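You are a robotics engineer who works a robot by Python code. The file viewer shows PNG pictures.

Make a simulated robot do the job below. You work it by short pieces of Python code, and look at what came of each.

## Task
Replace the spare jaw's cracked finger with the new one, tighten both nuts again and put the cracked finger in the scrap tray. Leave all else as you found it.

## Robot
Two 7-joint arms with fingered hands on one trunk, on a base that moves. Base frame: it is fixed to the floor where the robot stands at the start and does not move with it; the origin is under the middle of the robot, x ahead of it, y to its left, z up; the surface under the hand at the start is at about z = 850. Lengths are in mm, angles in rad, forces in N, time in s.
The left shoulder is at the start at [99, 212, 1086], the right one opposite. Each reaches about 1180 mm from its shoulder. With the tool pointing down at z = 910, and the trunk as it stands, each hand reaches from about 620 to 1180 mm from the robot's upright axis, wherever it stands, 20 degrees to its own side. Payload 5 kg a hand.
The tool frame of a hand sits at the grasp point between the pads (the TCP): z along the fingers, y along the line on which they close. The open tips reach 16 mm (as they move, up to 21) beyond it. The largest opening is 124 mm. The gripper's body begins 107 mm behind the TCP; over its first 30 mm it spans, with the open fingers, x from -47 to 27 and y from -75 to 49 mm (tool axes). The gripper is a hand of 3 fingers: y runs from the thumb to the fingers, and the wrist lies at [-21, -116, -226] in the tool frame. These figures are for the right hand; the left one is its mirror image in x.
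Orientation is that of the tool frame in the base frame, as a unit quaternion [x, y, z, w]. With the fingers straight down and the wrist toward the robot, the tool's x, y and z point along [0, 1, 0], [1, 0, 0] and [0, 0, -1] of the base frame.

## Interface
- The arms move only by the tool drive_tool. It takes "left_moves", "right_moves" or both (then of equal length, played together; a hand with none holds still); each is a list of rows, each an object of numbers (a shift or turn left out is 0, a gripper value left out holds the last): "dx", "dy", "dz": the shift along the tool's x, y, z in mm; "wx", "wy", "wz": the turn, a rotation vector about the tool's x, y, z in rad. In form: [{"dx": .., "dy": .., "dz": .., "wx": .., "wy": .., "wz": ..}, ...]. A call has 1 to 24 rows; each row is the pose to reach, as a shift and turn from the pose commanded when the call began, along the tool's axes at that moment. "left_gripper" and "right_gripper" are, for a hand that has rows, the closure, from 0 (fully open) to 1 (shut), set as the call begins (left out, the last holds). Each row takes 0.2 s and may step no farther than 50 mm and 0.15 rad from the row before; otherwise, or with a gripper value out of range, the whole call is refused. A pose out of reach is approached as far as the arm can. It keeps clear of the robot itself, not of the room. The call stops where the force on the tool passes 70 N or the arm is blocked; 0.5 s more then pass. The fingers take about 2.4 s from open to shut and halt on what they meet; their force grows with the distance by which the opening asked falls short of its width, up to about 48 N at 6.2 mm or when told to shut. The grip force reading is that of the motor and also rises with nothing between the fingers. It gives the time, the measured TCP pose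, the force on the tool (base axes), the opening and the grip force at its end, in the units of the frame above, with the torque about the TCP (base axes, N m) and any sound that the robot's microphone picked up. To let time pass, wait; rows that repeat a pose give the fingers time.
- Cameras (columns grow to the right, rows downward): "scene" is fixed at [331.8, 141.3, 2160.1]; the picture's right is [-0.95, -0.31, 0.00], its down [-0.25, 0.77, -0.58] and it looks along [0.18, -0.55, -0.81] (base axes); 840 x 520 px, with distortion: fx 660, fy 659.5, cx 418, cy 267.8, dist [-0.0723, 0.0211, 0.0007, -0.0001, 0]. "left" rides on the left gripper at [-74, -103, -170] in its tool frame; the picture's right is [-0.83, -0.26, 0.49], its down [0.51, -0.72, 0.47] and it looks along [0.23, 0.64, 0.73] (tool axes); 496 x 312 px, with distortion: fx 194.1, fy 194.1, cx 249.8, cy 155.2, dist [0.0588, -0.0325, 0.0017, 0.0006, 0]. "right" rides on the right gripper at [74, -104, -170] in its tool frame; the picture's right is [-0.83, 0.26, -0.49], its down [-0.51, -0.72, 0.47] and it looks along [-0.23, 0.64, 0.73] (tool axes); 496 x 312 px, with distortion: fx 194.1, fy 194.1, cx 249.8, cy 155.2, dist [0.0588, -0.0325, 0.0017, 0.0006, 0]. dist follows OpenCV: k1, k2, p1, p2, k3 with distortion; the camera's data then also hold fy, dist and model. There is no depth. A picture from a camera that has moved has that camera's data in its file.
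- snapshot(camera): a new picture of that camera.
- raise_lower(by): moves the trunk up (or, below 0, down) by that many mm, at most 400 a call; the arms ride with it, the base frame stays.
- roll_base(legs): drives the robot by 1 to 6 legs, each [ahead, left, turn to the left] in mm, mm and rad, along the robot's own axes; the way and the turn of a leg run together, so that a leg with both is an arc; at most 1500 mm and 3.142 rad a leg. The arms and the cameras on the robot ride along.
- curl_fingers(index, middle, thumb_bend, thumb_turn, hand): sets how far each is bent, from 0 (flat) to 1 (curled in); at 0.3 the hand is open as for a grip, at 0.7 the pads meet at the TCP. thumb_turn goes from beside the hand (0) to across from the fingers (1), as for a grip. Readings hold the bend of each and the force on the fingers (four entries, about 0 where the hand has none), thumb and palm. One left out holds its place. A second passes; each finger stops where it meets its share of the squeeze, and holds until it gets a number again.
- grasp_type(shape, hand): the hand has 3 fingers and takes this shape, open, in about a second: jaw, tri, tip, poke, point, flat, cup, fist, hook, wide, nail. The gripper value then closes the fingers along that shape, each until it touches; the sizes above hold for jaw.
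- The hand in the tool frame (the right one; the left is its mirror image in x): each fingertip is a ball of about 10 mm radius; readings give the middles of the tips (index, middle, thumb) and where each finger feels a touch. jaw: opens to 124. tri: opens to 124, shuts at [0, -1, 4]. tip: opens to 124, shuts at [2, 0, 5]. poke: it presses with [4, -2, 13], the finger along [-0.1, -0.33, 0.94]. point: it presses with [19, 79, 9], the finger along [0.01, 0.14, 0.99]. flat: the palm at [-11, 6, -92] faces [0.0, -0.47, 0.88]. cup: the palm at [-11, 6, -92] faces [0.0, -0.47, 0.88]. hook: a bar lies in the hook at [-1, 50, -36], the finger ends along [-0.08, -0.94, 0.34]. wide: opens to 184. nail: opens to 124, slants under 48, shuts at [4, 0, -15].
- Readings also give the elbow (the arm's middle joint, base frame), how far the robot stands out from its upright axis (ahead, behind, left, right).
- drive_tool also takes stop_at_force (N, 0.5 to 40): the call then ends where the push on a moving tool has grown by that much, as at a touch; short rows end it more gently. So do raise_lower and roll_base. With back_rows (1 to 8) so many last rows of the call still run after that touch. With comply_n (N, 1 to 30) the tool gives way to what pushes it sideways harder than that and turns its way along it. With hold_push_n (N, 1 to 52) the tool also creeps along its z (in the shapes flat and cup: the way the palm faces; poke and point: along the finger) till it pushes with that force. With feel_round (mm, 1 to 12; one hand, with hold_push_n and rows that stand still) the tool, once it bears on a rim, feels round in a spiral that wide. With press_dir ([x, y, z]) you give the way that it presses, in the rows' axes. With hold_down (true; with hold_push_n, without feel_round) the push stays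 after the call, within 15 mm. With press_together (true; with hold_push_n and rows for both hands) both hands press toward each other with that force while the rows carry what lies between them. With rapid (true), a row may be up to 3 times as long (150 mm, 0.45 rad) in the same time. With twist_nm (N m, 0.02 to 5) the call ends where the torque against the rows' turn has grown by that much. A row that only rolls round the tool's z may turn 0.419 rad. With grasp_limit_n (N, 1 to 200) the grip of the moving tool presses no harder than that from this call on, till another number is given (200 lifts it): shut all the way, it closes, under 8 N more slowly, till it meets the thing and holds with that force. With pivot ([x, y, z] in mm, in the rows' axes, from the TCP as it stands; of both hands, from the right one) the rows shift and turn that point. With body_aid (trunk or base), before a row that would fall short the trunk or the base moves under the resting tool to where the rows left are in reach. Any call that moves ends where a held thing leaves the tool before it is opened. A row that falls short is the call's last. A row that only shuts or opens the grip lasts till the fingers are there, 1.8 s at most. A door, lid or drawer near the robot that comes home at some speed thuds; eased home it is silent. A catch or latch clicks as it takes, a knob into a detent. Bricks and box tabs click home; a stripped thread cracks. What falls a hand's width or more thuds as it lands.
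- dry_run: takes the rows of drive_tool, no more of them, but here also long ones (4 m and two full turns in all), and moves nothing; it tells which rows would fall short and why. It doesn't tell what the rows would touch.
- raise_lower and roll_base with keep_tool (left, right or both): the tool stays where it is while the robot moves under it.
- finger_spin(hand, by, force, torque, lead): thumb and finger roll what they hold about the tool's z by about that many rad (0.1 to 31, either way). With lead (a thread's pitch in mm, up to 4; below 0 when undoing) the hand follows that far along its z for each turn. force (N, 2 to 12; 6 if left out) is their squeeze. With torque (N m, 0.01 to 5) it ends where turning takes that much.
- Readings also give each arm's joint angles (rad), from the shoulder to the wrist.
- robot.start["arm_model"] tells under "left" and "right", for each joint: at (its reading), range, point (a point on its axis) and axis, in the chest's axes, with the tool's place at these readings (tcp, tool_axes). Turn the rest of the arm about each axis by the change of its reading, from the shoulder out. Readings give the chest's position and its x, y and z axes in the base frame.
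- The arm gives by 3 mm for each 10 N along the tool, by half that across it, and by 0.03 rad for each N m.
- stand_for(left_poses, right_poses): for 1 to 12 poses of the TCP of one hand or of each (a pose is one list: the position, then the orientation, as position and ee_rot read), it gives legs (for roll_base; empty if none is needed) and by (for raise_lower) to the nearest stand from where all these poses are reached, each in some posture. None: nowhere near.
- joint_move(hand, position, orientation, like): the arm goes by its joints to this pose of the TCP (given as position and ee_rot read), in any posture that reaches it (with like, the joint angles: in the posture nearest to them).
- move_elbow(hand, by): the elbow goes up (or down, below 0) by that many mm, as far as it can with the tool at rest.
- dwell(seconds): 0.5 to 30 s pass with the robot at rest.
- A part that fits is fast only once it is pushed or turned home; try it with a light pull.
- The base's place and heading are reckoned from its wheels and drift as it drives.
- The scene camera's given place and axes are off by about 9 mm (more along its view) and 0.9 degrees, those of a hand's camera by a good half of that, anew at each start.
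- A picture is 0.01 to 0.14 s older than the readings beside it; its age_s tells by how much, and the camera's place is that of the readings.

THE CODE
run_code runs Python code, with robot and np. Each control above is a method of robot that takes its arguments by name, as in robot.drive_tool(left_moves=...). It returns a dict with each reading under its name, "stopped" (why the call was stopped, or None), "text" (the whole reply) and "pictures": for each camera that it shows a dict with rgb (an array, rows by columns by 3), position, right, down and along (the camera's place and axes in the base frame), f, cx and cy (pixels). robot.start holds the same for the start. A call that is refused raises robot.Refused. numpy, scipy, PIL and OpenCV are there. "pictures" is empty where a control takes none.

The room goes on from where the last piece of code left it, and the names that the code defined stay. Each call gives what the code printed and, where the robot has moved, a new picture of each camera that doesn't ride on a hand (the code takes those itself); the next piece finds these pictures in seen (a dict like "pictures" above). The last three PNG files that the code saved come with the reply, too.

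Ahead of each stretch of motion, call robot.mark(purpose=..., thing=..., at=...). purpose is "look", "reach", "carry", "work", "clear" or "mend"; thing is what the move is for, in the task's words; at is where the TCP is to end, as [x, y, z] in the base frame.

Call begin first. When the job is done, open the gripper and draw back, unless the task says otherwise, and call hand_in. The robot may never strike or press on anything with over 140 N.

Request:
begin()

```text
The code runs in /workdir/runs/start0.
t: 0.0
left_position: [659.6, -82.3, 1053.9]
left_ee_rot: [0.707, 0.707, 0.0, 0.0]
left_ft_force: [0.5, -0.2, -0.3]
left_wrist_torque: [0.0, 0.02, 0.0]
left_width: 123.8
left_grasp_force: 0.1
left_shape: jaw
left_bend: [0.3, 0.3, 0.3, 0.97]
left_finger forces: [0.0, 0.1, 0.0, 0.0, 0.1, 0.1]
left_fingertips: [[-9.0, 70.6, 3.4], [15.4, 71.8, 5.5], [0.4, -72.2, 1.7]]
left_joint angles: [2.154, 0.325, -1.073, 2.004, 1.023, -2.011, 1.386]
left_elbow: [562.2, 332.0, 1082.8]
right_position: [460.0, -651.2, 1072.5]
right_ee_rot: [0.707, 0.707, 0.001, 0.0]
right_ft_force: [-0.7, 0.8, -0.3]
right_wrist_torque: [-0.02, 0.02, -0.01]
right_width: 123.8
right_grasp_force: 0.0
right_shape: jaw
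right_bend: [0.3, 0.3, 0.3, 0.97]
right_finger forces: [0.0, 0.0, 0.0, 0.0, 0.0, 0.0]
right_fingertips: [[9.6, 70.7, 4.3], [-16.5, 70.9, 5.1], [0.3, -72.3, 1.9]]
right_joint angles: [0.356, 1.204, 1.164, 1.984, 1.45, -1.848, 0.077]
right_elbow: [73.5, -668.7, 949.8]
trunk travel left (down, up): [-275.0, 288.0]
robot x, y, heading: [-1.7, 1.2, -0.008]
stands out: [756.0, 297.0, 418.0, 766.0]
chest position: [82.8, 0.6, 1097.5]
chest axes: [[0.8074, 0.0, -0.59], [0.0, 1.0, 0.0], [0.59, 0.0, 0.8074]]
at 0 s; pictures: scene
```

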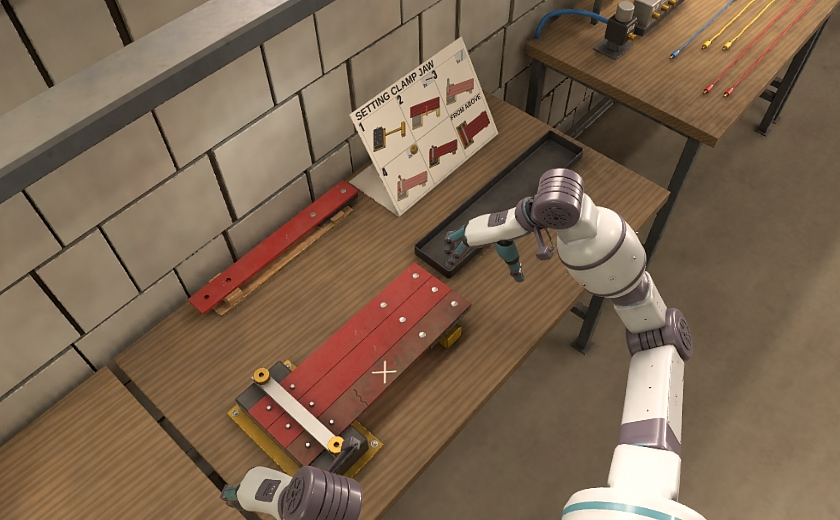

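```python
from PIL import Image
import cv2
print(robot.start.keys())
print(robot.start['arm_model'])
pics={}
for c in ['scene','left','right']:
    r=robot.snapshot(camera=c)
    p=r['pictures'][c]
    pics[c]=p
    print(c,{k:v for k,v in p.items() if k!='rgb'})
Image.fromarray(pics['left']['rgb']).resize((1488,936),Image.LANCZOS).save('l.png')
Image.fromarray(pics['right']['rgb']).resize((1488,936),Image.LANCZOS).save('r.png')
Image.fromarray(pics['scene']['rgb']).crop((330,20,520,230)).resize((1140,1260),Image.LANCZOS).save('card.png')
```

```text
dict_keys(['stopped', 'text', 't', 'left_position', 'left_ee_rot', 'left_ft_force', 'left_wrist_torque', 'left_width', 'left_grasp_force', 'left_shape', 'left_bend', 'left_finger forces', 'left_fingertips', 'left_joint angles', 'left_elbow', 'right_position', 'right_ee_rot', 'right_ft_force', 'right_wrist_torque', 'right_width', 'right_grasp_force', 'right_shape', 'right_bend', 'right_finger forces', 'right_fingertips', 'right_joint angles', 'right_elbow', 'trunk travel left (down, up)', 'robot x, y, heading', 'stands out', 'chest position', 'chest axes', 'pictures', 'arm_model'])
{'left': {'at': [2.15356, 0.32481, -1.07303, 2.00381, 1.02364, -2.0101, 1.38597], 'range': [[-1.15192, 2.96706], [-0.40143, 2.56563], [-2.56563, 2.56563], [0.03491, 2.51327], [-2.86234, 2.86234], [-2.00713, 2.00713], [-3.00197, 3.00197]], 'point': [[20.0, 127.9, 0.0], [20.0, 211.7, 0.0], [133.6, 257.5, 74.9], [397.5, 334.5, 269.4], [372.3, 206.6, 334.7], [264.7, -60.6, 419.7], [317.4, -60.6, 403.7]], 'axis': [[0.0, -1.0, 0.0], [-0.5504, 0.0, 0.8349], [-0.7913, -0.3191, -0.5216], [0.6108, -0.4524, -0.6498], [0.3581, 0.8898, -0.2829], [-0.2853, -0.1843, -0.9406], [-0.9569, -0.0006, 0.2903]], 'slides': [False, False, False, False, False, False, False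], 'tcp': [491.2, -81.8, 305.8], 'tool_axes': [[-0.0007, 1.0, -0.0003], [0.8078, 0.0007, 0.5895], [0.5895, 0.0001, -0.8078]]}, 'right': {'at': [0.35622, 1.20498, 1.16361, 1.98392, 1.4495, -1.84795, 0.07714], 'range': [[-1.15192, 2.96706], [-0.40143, 2.56563], [-2.56563, 2.56563], [0.03491, 2.51327], [-2.86234, 2.86234], [-2.00713, 2.00713], [-3.00197, 3.00197]], 'point': [[20.0, -128.0, 0.0], [20.0, -211.7, 0.0], [37.9, -345.8, -48.1], [82.3, -670.3, -126.6], [89.7, -695.3, 16.8], [94.4, -673.0, 316.3], [147.1, -673.0, 300.3]], 'axis': [[0.0, -1.0, 0.0], [-0.9372, 0.0, -0.3488], [0.1248, -0.9338, -0.3353], [-0.9896, -0.1417, 0.0263], [0.0159, 0.0741, 0.9971], [0.0225, -0.997, 0.0737], [0.9571, 0.0002, -0.2897]], 'slides': [False, False, False, False, False, False, False], 'tcp': [321.0, -651.6, 202.5], 'tool_axes': [[-0.0001, 1.0, 0.0001], [0.8074, 0.0, 0.59], [0.59, 0.0002, -0.8074]]}}
scene {'position': array([ 331.8,  141.3, 2160.1]), 'right': array([-0.9508, -0.3097,  0.    ]), 'down': array([-0.2519,  0.7733, -0.5819]), 'along': array([ 0.1802, -0.5533, -0.8133]), 'f': 660.0, 'cx': 418.0, 'cy': 267.8, 'fy': 659.5, 'dist': array([-0.0723,  0.0211,  0.0007, -0.0001,  0.    ]), 'model': 'radial', 'age_s': 0.019}
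left {'position': array([ 557.4, -155.8, 1225.3]), 'right': array([-0.2612, -0.83  , -0.4929]), 'down': array([-0.7215,  0.507 , -0.4713]), 'along': array([ 0.6412,  0.2326, -0.7313]), 'f': 194.1, 'cx': 249.8, 'cy': 155.2, 'fy': 194.1, 'dist': array([ 0.0588, -0.0325,  0.0017,  0.0006,  0.    ]), 'model': 'radial', 'age_s': 0.032}
right {'position': array([ 358.2, -577.9, 1242.5]), 'right': array([ 0.2619, -0.8305,  0.4917]), 'down': array([-0.7217, -0.5068, -0.4715]), 'along': array([ 0.6408, -0.2313, -0.7321]), 'f': 194.1, 'cx': 249.8, 'cy': 155.2, 'fy': 194.1, 'dist': array([ 0.0588, -0.0325,  0.0017,  0.0006,  0.    ]), 'model': 'radial', 'age_s': 0.042}
at 0 s; pictures: l.png, r.png, card.png
```

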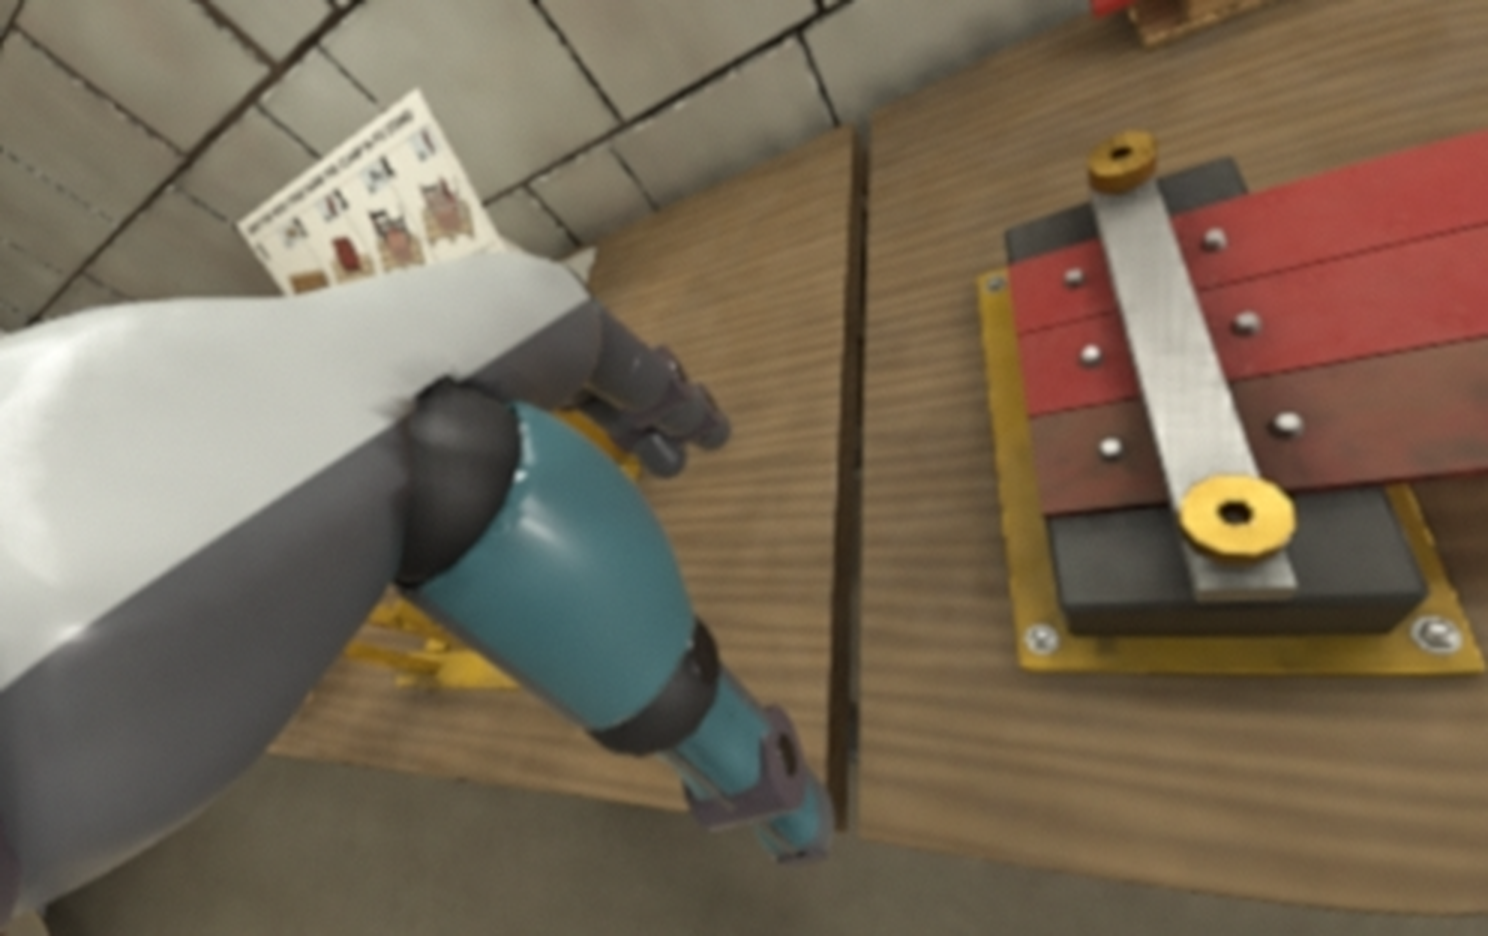

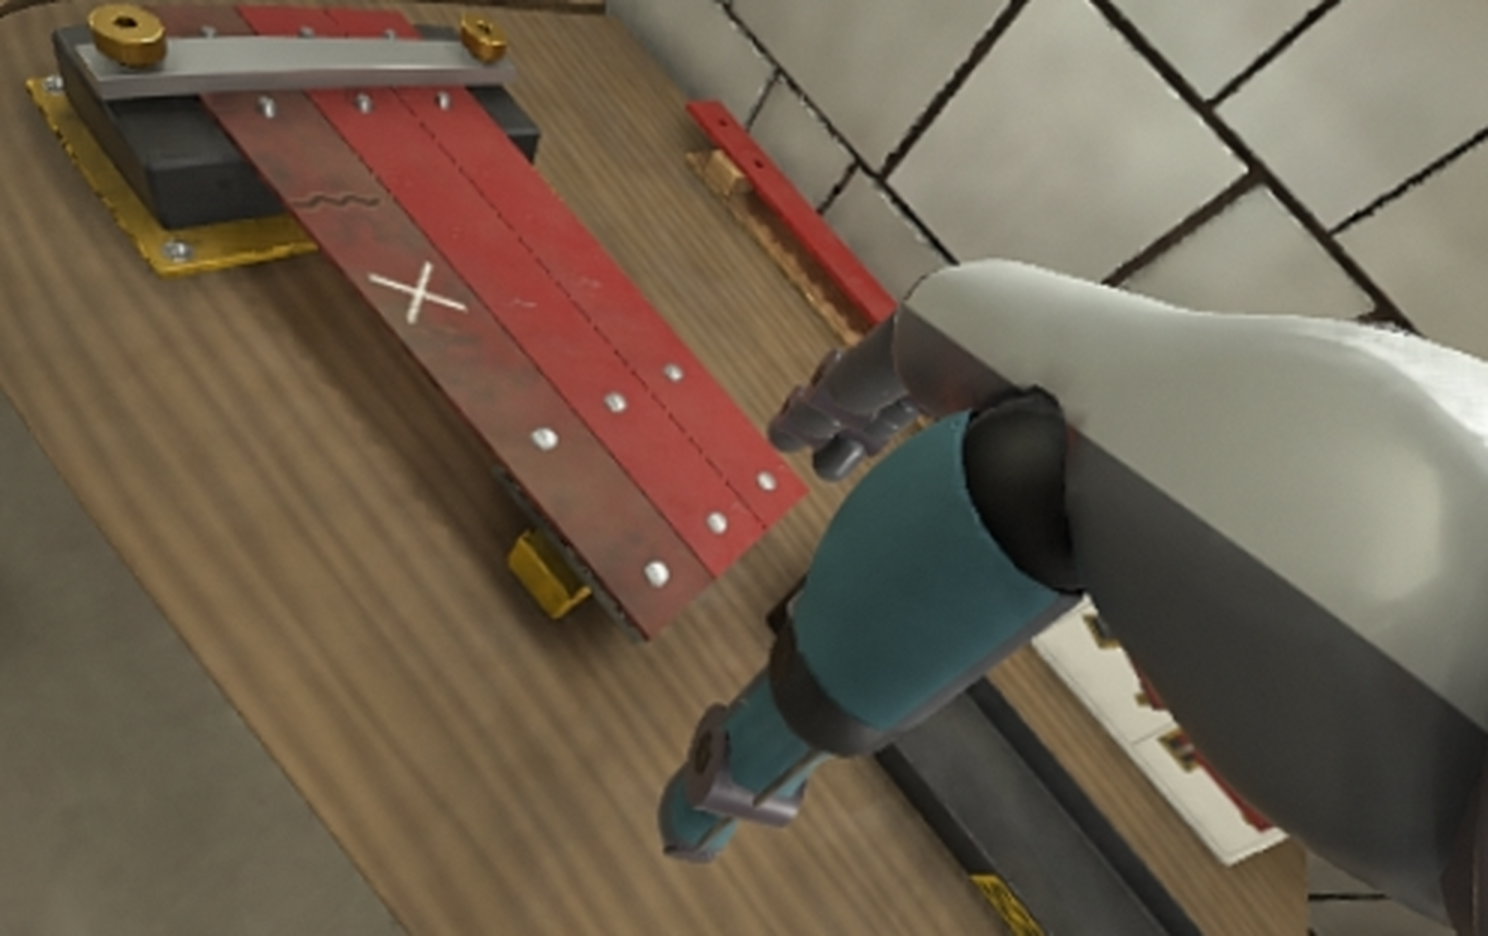

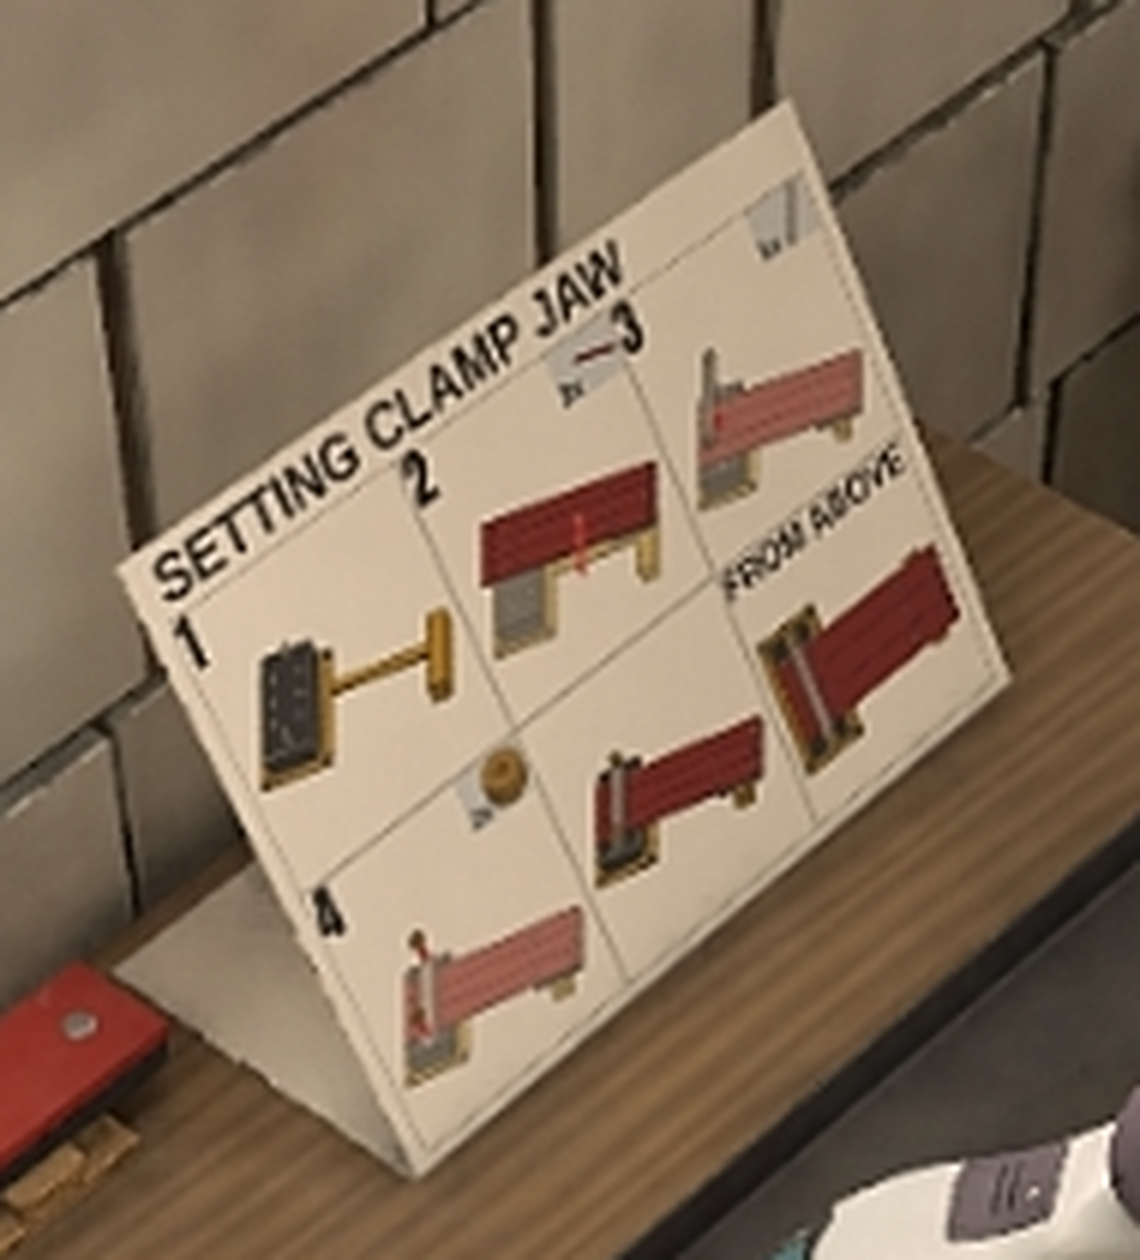

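```python
im=Image.fromarray(pics['scene']['rgb'])
im.crop((210,330,400,500)).resize((1330,1190),Image.LANCZOS).save('a.png')
im.crop((170,160,390,330)).resize((1320,1020),Image.LANCZOS).save('b.png')
im.crop((380,110,620,370)).resize((1200,1300),Image.LANCZOS).save('c.png')
```

```text
at 0 s; pictures: a.png, b.png, c.png
```

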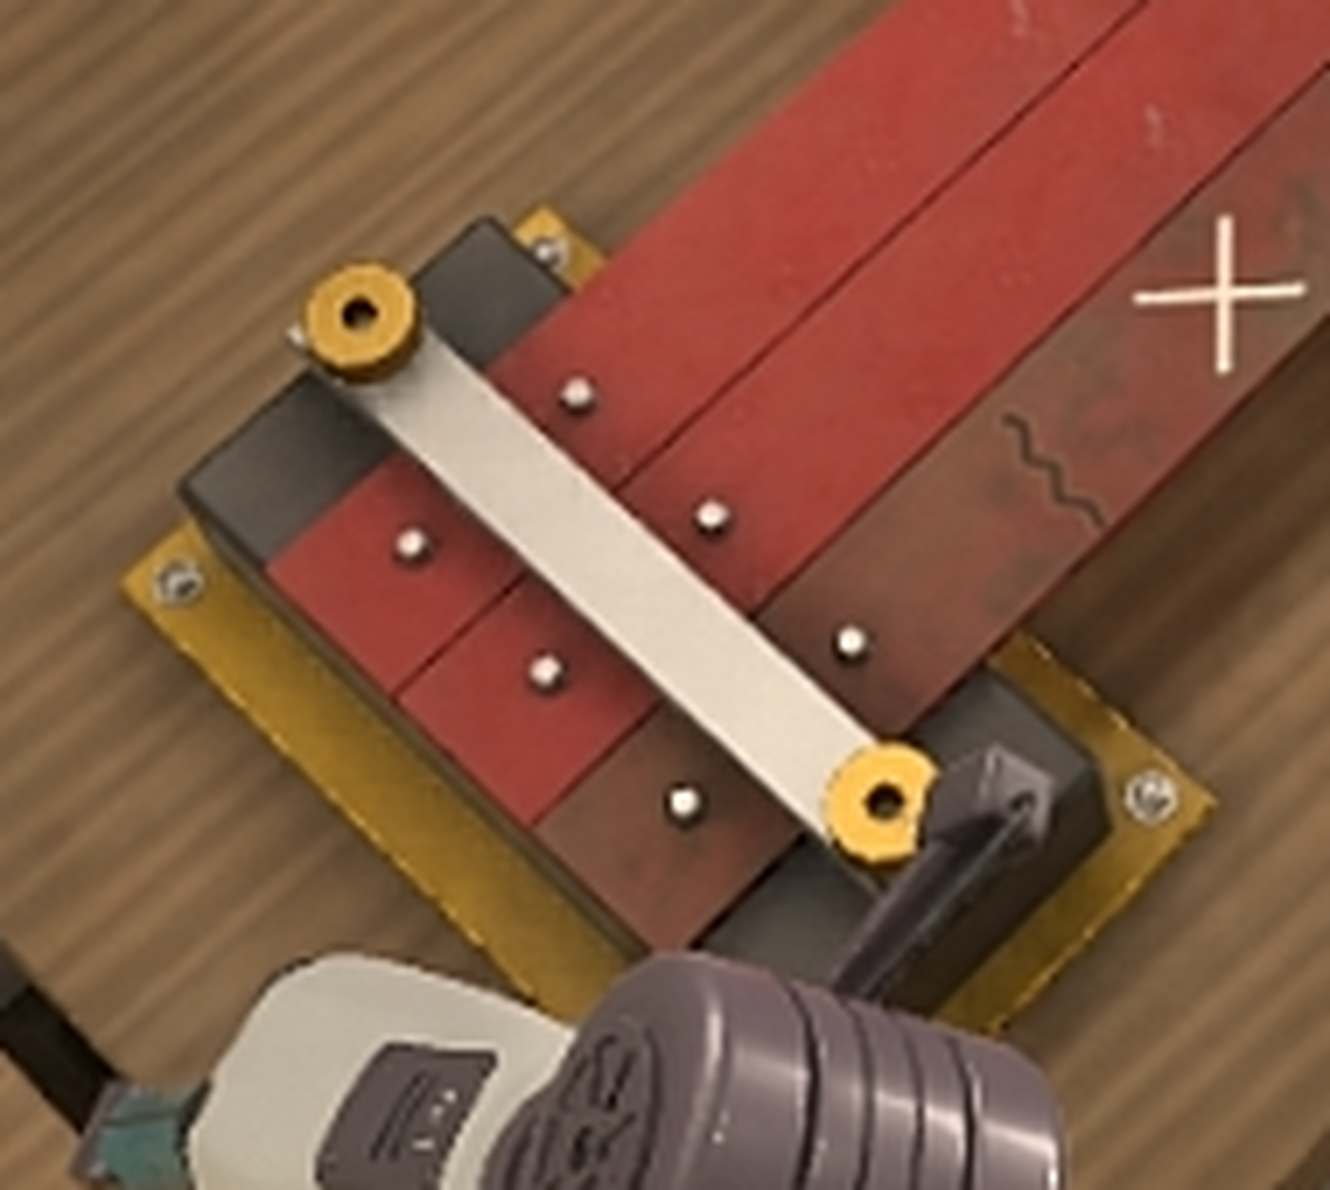

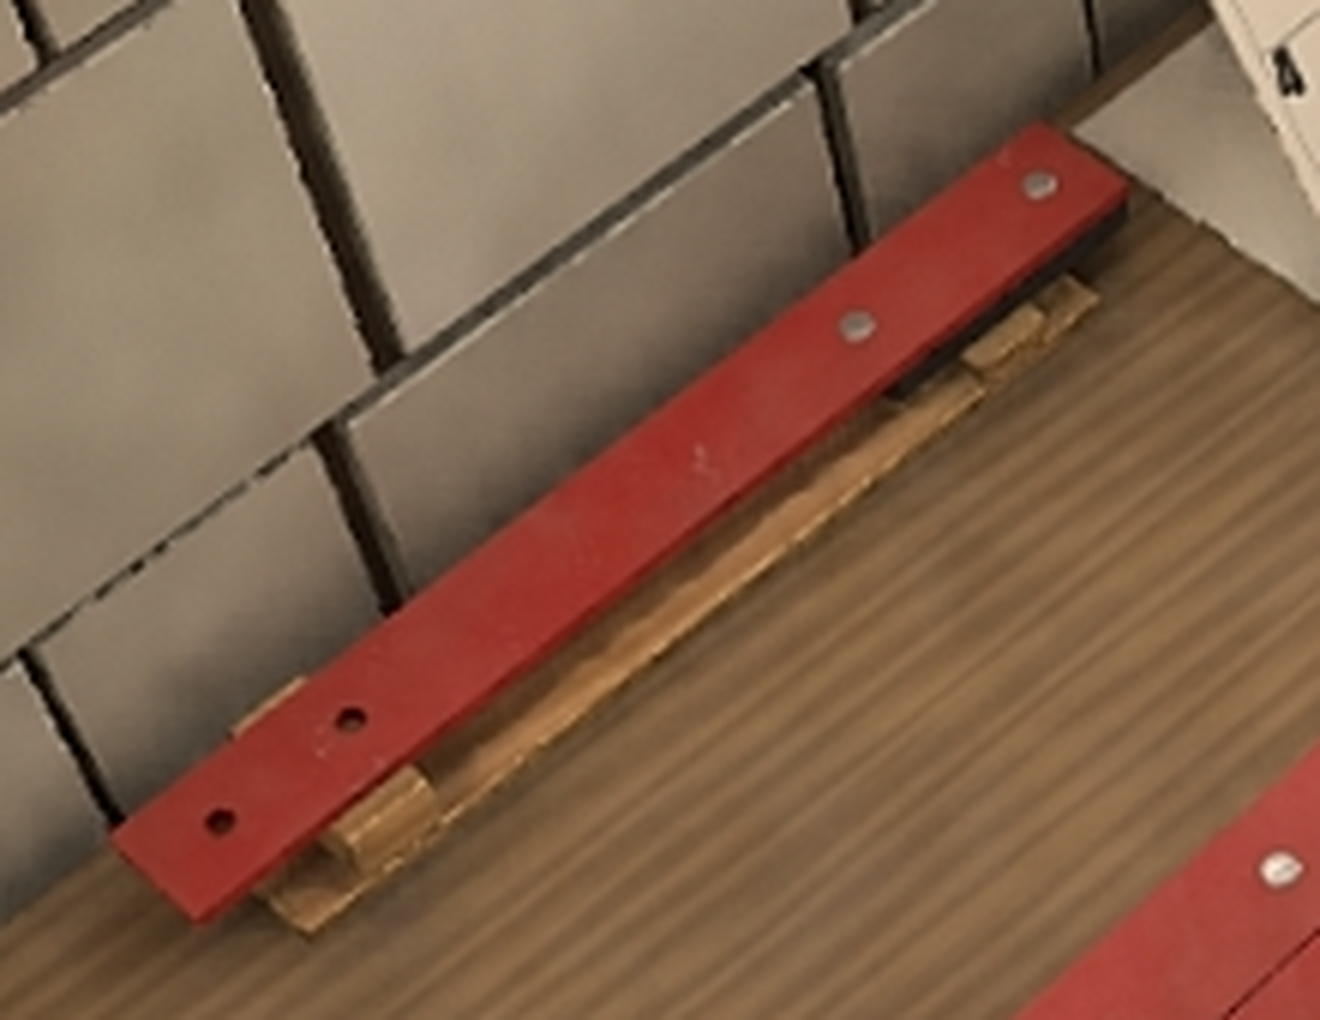

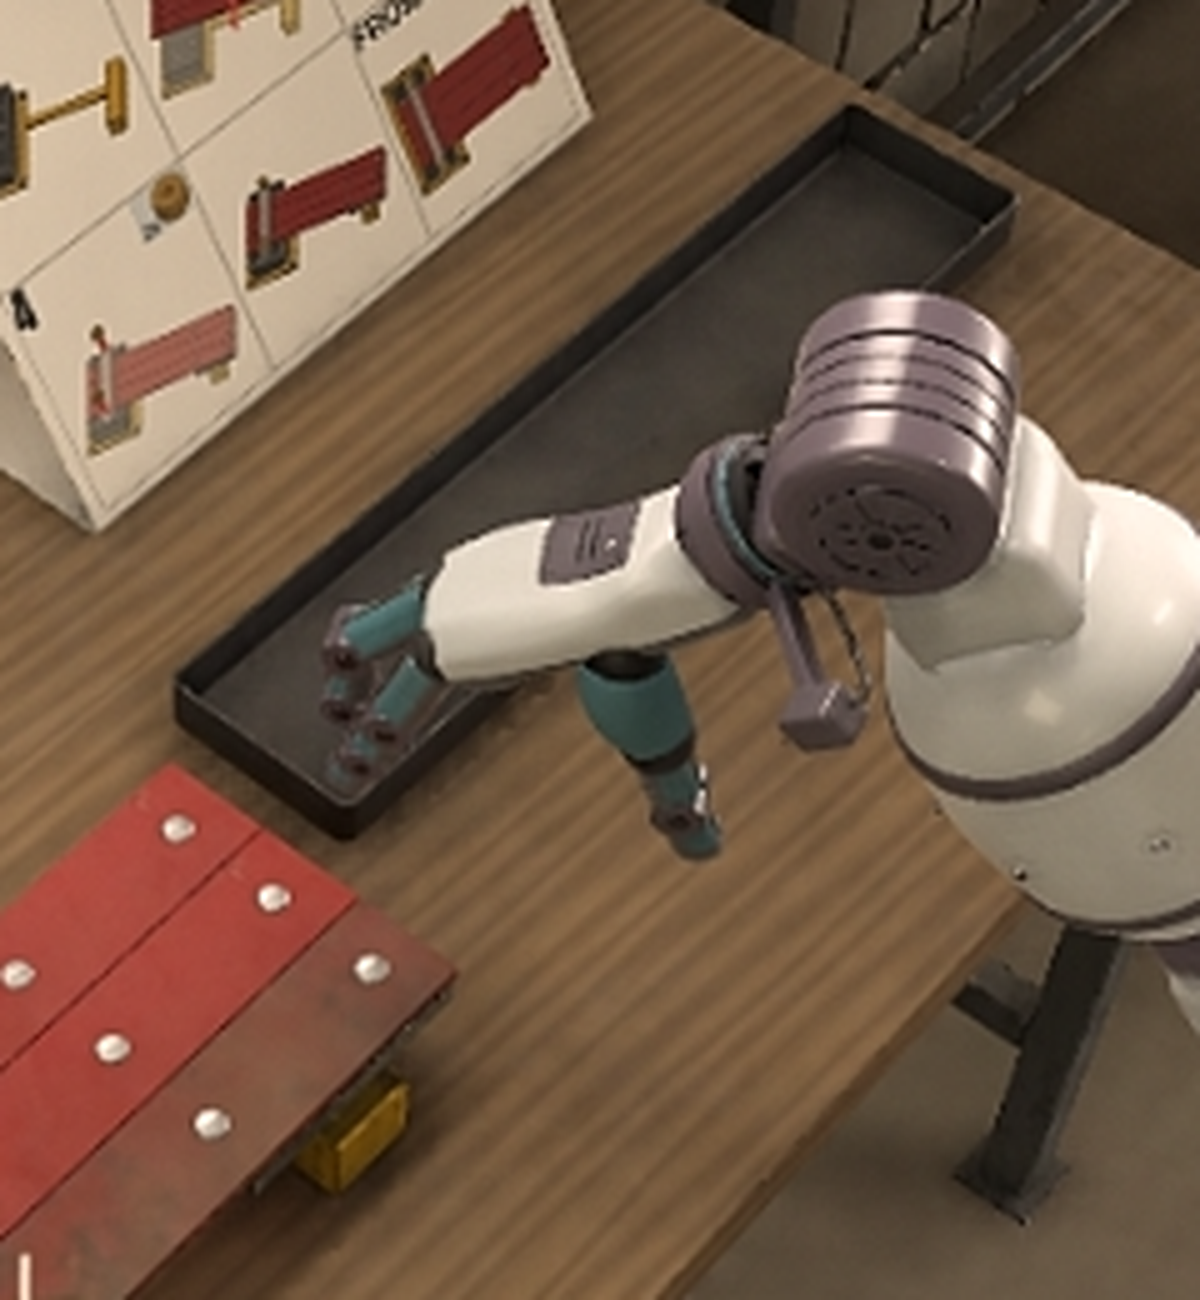

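```python
from scipy.spatial.transform import Rotation as Rot
from scipy.optimize import least_squares
np.set_printoptions(precision=2,suppress=True,linewidth=160)
def Kof(p): return np.array([[p['f'],0,p['cx']],[0,p['fy'],p['cy']],[0,0,1.]])
def Rc(p):
    M=np.array([p['right'],p['down'],p['along']],float); U,_,V=np.linalg.svd(M); return U@V
def ray(p,uv):
    n=cv2.undistortPointsIter(np.array([[uv]],float),Kof(p),np.array(p['dist'],float),None,None,(3,100,1e-9))[0,0]
    d=Rc(p).T@np.array([n[0],n[1],1.]); return np.array(p['position'],float),d/np.linalg.norm(d)
def proj(p,X):
    X=np.atleast_2d(np.array(X,float)); Xc=(X-p['position'])@Rc(p).T
    return cv2.projectPoints(Xc,np.zeros(3),np.zeros(3),Kof(p),np.array(p['dist'],float))[0][:,0]
def onz(p,uv,z):
    o,d=ray(p,uv); return o+d*(z-o[2])/d[2]
def tri(obs):
    A=np.zeros((3,3));b=np.zeros(3);rs=[]
    for p,uv in obs:
        o,d=ray(p,uv);M=np.eye(3)-np.outer(d,d);A+=M;b+=M@o;rs.append((o,M))
    X=np.linalg.solve(A,b); return X,np.array([np.linalg.norm(M@(X-o)) for o,M in rs])
def un(xy,s,off=(0,0)): return ((xy[0]+.5)/s-.5+off[0],(xy[1]+.5)/s-.5+off[1])
S,L,R_=pics['scene'],pics['left'],pics['right']
a=lambda x,y:un((x,y),7,(210,330)); b=lambda x,y:un((x,y),6,(170,160)); c=lambda x,y:un((x,y),5,(380,110)); h=lambda x,y:un((x,y),3)
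P0={'nutN':[(S,a(885,801)),(L,h(1236,513)),(R_,h(125,22))],
'nutF':[(S,a(359,313)),(L,h(1121,152)),(R_,h(483,27))],
'p1a':[(S,a(683,801)),(L,h(1110,447)),(R_,h(209,33))],
'p1b':[(S,a(850,641)),(L,h(1288,423)),(R_,h(266,104))],
'p2a':[(S,a(546,671)),(L,h(1090,354)),(R_,h(307,32))],
'p2b':[(S,a(712,514)),(L,h(1246,322)),(R_,h(364,101))],
'p3a':[(S,a(411,544)),(L,h(1074,276)),(R_,h(390,35))],
'p3b':[(S,a(577,393)),(L,h(1214,239)),(R_,h(444,99))],
'scrN1':[(S,a(1151,797)),(L,h(1436,634)),(R_,h(177,251))],
'scrF0':[(S,a(177,583)),(L,h(995,285))],
'scrN0':[(L,h(1041,638)),(R_,h(54,84))],
'X':[(S,a(1224,294)),(R_,h(420,292))],
'r1a':[(S,c(211,1124)),(R_,h(544,438))],
'r1b':[(S,c(371,968)),(R_,h(656,573))],
'r2a':[(S,c(112,1048)),(R_,h(615,402))],
'r2b':[(S,c(272,897)),(R_,h(717,522))],
'r3a':[(S,c(17,973)),(R_,h(673,372))],
'r3b':[(S,c(178,828)),(R_,h(766,481))],
'tipN':[(S,c(456,971)),(R_,h(651,637))],
'tipF':[(S,c(172,763)),(R_,h(808,490))],
'rootF':[(S,a(266,571)),(L,h(1008,265))],
'root12':[(S,a(533,824)),(L,h(1029,417))],
'h0':[(S,b(220,822)),(R_,h(722,122))],
'h1':[(S,b(350,719)),(R_,h(758,163))],
}
for k,o in P0.items(): print(k,*tri(o), tri(o[1:])[0] if len(o)==3 else '')
```

```text
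nutN [ 634.66 -245.83  959.31] [16.91  7.54  9.68] [ 643.47 -247.97  959.9 ]
nutF [ 829.38 -334.9   966.33] [16.32  7.41 11.84] [ 844.57 -339.66  963.35]
p1a [ 695.2  -238.05  930.83] [17.58  8.42 10.04] [ 706.05 -240.12  929.51]
p1b [ 668.29 -296.39  930.55] [16.87  7.58  9.92] [ 677.77 -299.16  930.19]
p2a [ 746.16 -261.71  933.53] [17.98  8.19 11.33] [ 758.96 -264.6   931.11]
p2b [ 720.46 -320.33  931.55] [17.1  7.7 10.9] [ 731.99 -323.68  929.66]
p3a [ 797.52 -285.44  934.58] [17.54  7.91 11.68] [ 811.64 -289.18  931.6 ]
p3b [ 772.01 -343.91  932.66] [16.94  7.51 11.53] [ 785.03 -348.3   930.02]
scrN1 [ 585.28 -301.02  863.44] [17.82  7.31 10.6 ] [ 593.78 -303.13  865.46]
scrF0 [ 844.61 -252.03  923.47] [5.76 5.76] 
scrN0 [ 656.66 -165.16  866.44] [0.74 0.74] 
X [ 600.7  -434.36  927.3 ] [13.63 13.63] 
r1a [ 552.26 -541.07  930.3 ] [12.55 12.55] 
r1b [ 506.64 -634.16  937.59] [11.56 11.56] 
r2a [ 602.84 -563.5   933.32] [12.3 12.3] 
r2b [ 556.48 -654.88  942.19] [11.22 11.22] 
r3a [ 652.96 -585.84  936.52] [11.91 11.91] 
r3b [ 605.78 -676.06  944.92] [10.74 10.74] 
tipN [ 472.41 -646.62  933.86] [12.55 12.55] 
tipF [ 617.73 -707.26  947.97] [10.08 10.08] 
rootF [ 799.59 -245.2   978.76] [5.29 5.29] 
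root12 [ 695.29 -198.05 1000.54] [7.02 7.02] 
h0 [1049.   -496.85  915.22] [15.4 15.4] 
h1 [1021.83 -553.79  916.9 ] [14.76 14.76]
at 0 s; pictures: none, as the robot has not moved
```

```python
def crop(p,box,s,name,pts=None,gamma=1.0):
    im=p['rgb']
    if gamma!=1.0: im=(255*(im/255.)**gamma).astype(np.uint8)
    I=Image.fromarray(im).crop(box).resize(((box[2]-box[0])*s,(box[3]-box[1])*s),Image.BICUBIC)
    A=np.array(I)
    if pts is not None:
        for u in np.atleast_2d(pts):
            x=int(round((u[0]-box[0]+.5)*s-.5));y=int(round((u[1]-box[1]+.5)*s-.5))
            if abs(x)<1e4 and abs(y)<1e4: cv2.drawMarker(A,(x,y),(0,255,0),cv2.MARKER_CROSS,9,1)
    Image.fromarray(A).save(name)
def TR(r,hand): return np.array(r[hand+'_position'],float),Rot.from_quat(r[hand+'_ee_rot']).as_matrix()
def tipsW(r,hand):
    p,R=TR(r,hand); return p+np.array(r[hand+'_fingertips'])@R.T
st0=robot.start
crop(R_,(0,0,190,110),8,'a.png',gamma=0.7)
crop(L,(310,0,496,240),6,'b.png',gamma=0.7)
crop(R_,(150,20,320,300),5,'c.png',proj(R_,tipsW(st0,'right')),gamma=0.7)
print(proj(S,tipsW(st0,'right')),proj(S,tipsW(st0,'left')),proj(L,tipsW(st0,'left')))
```

```text
[[443.93 257.98]
 [447.44 248.6 ]
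 [512.9  271.44]] [[236.65 483.73]
 [229.78 497.53]
 [311.97 516.21]] [[240.23 147.86]
 [226.02 157.36]
 [269.45 273.57]]
at 0 s; pictures: a.png, b.png, c.png
```

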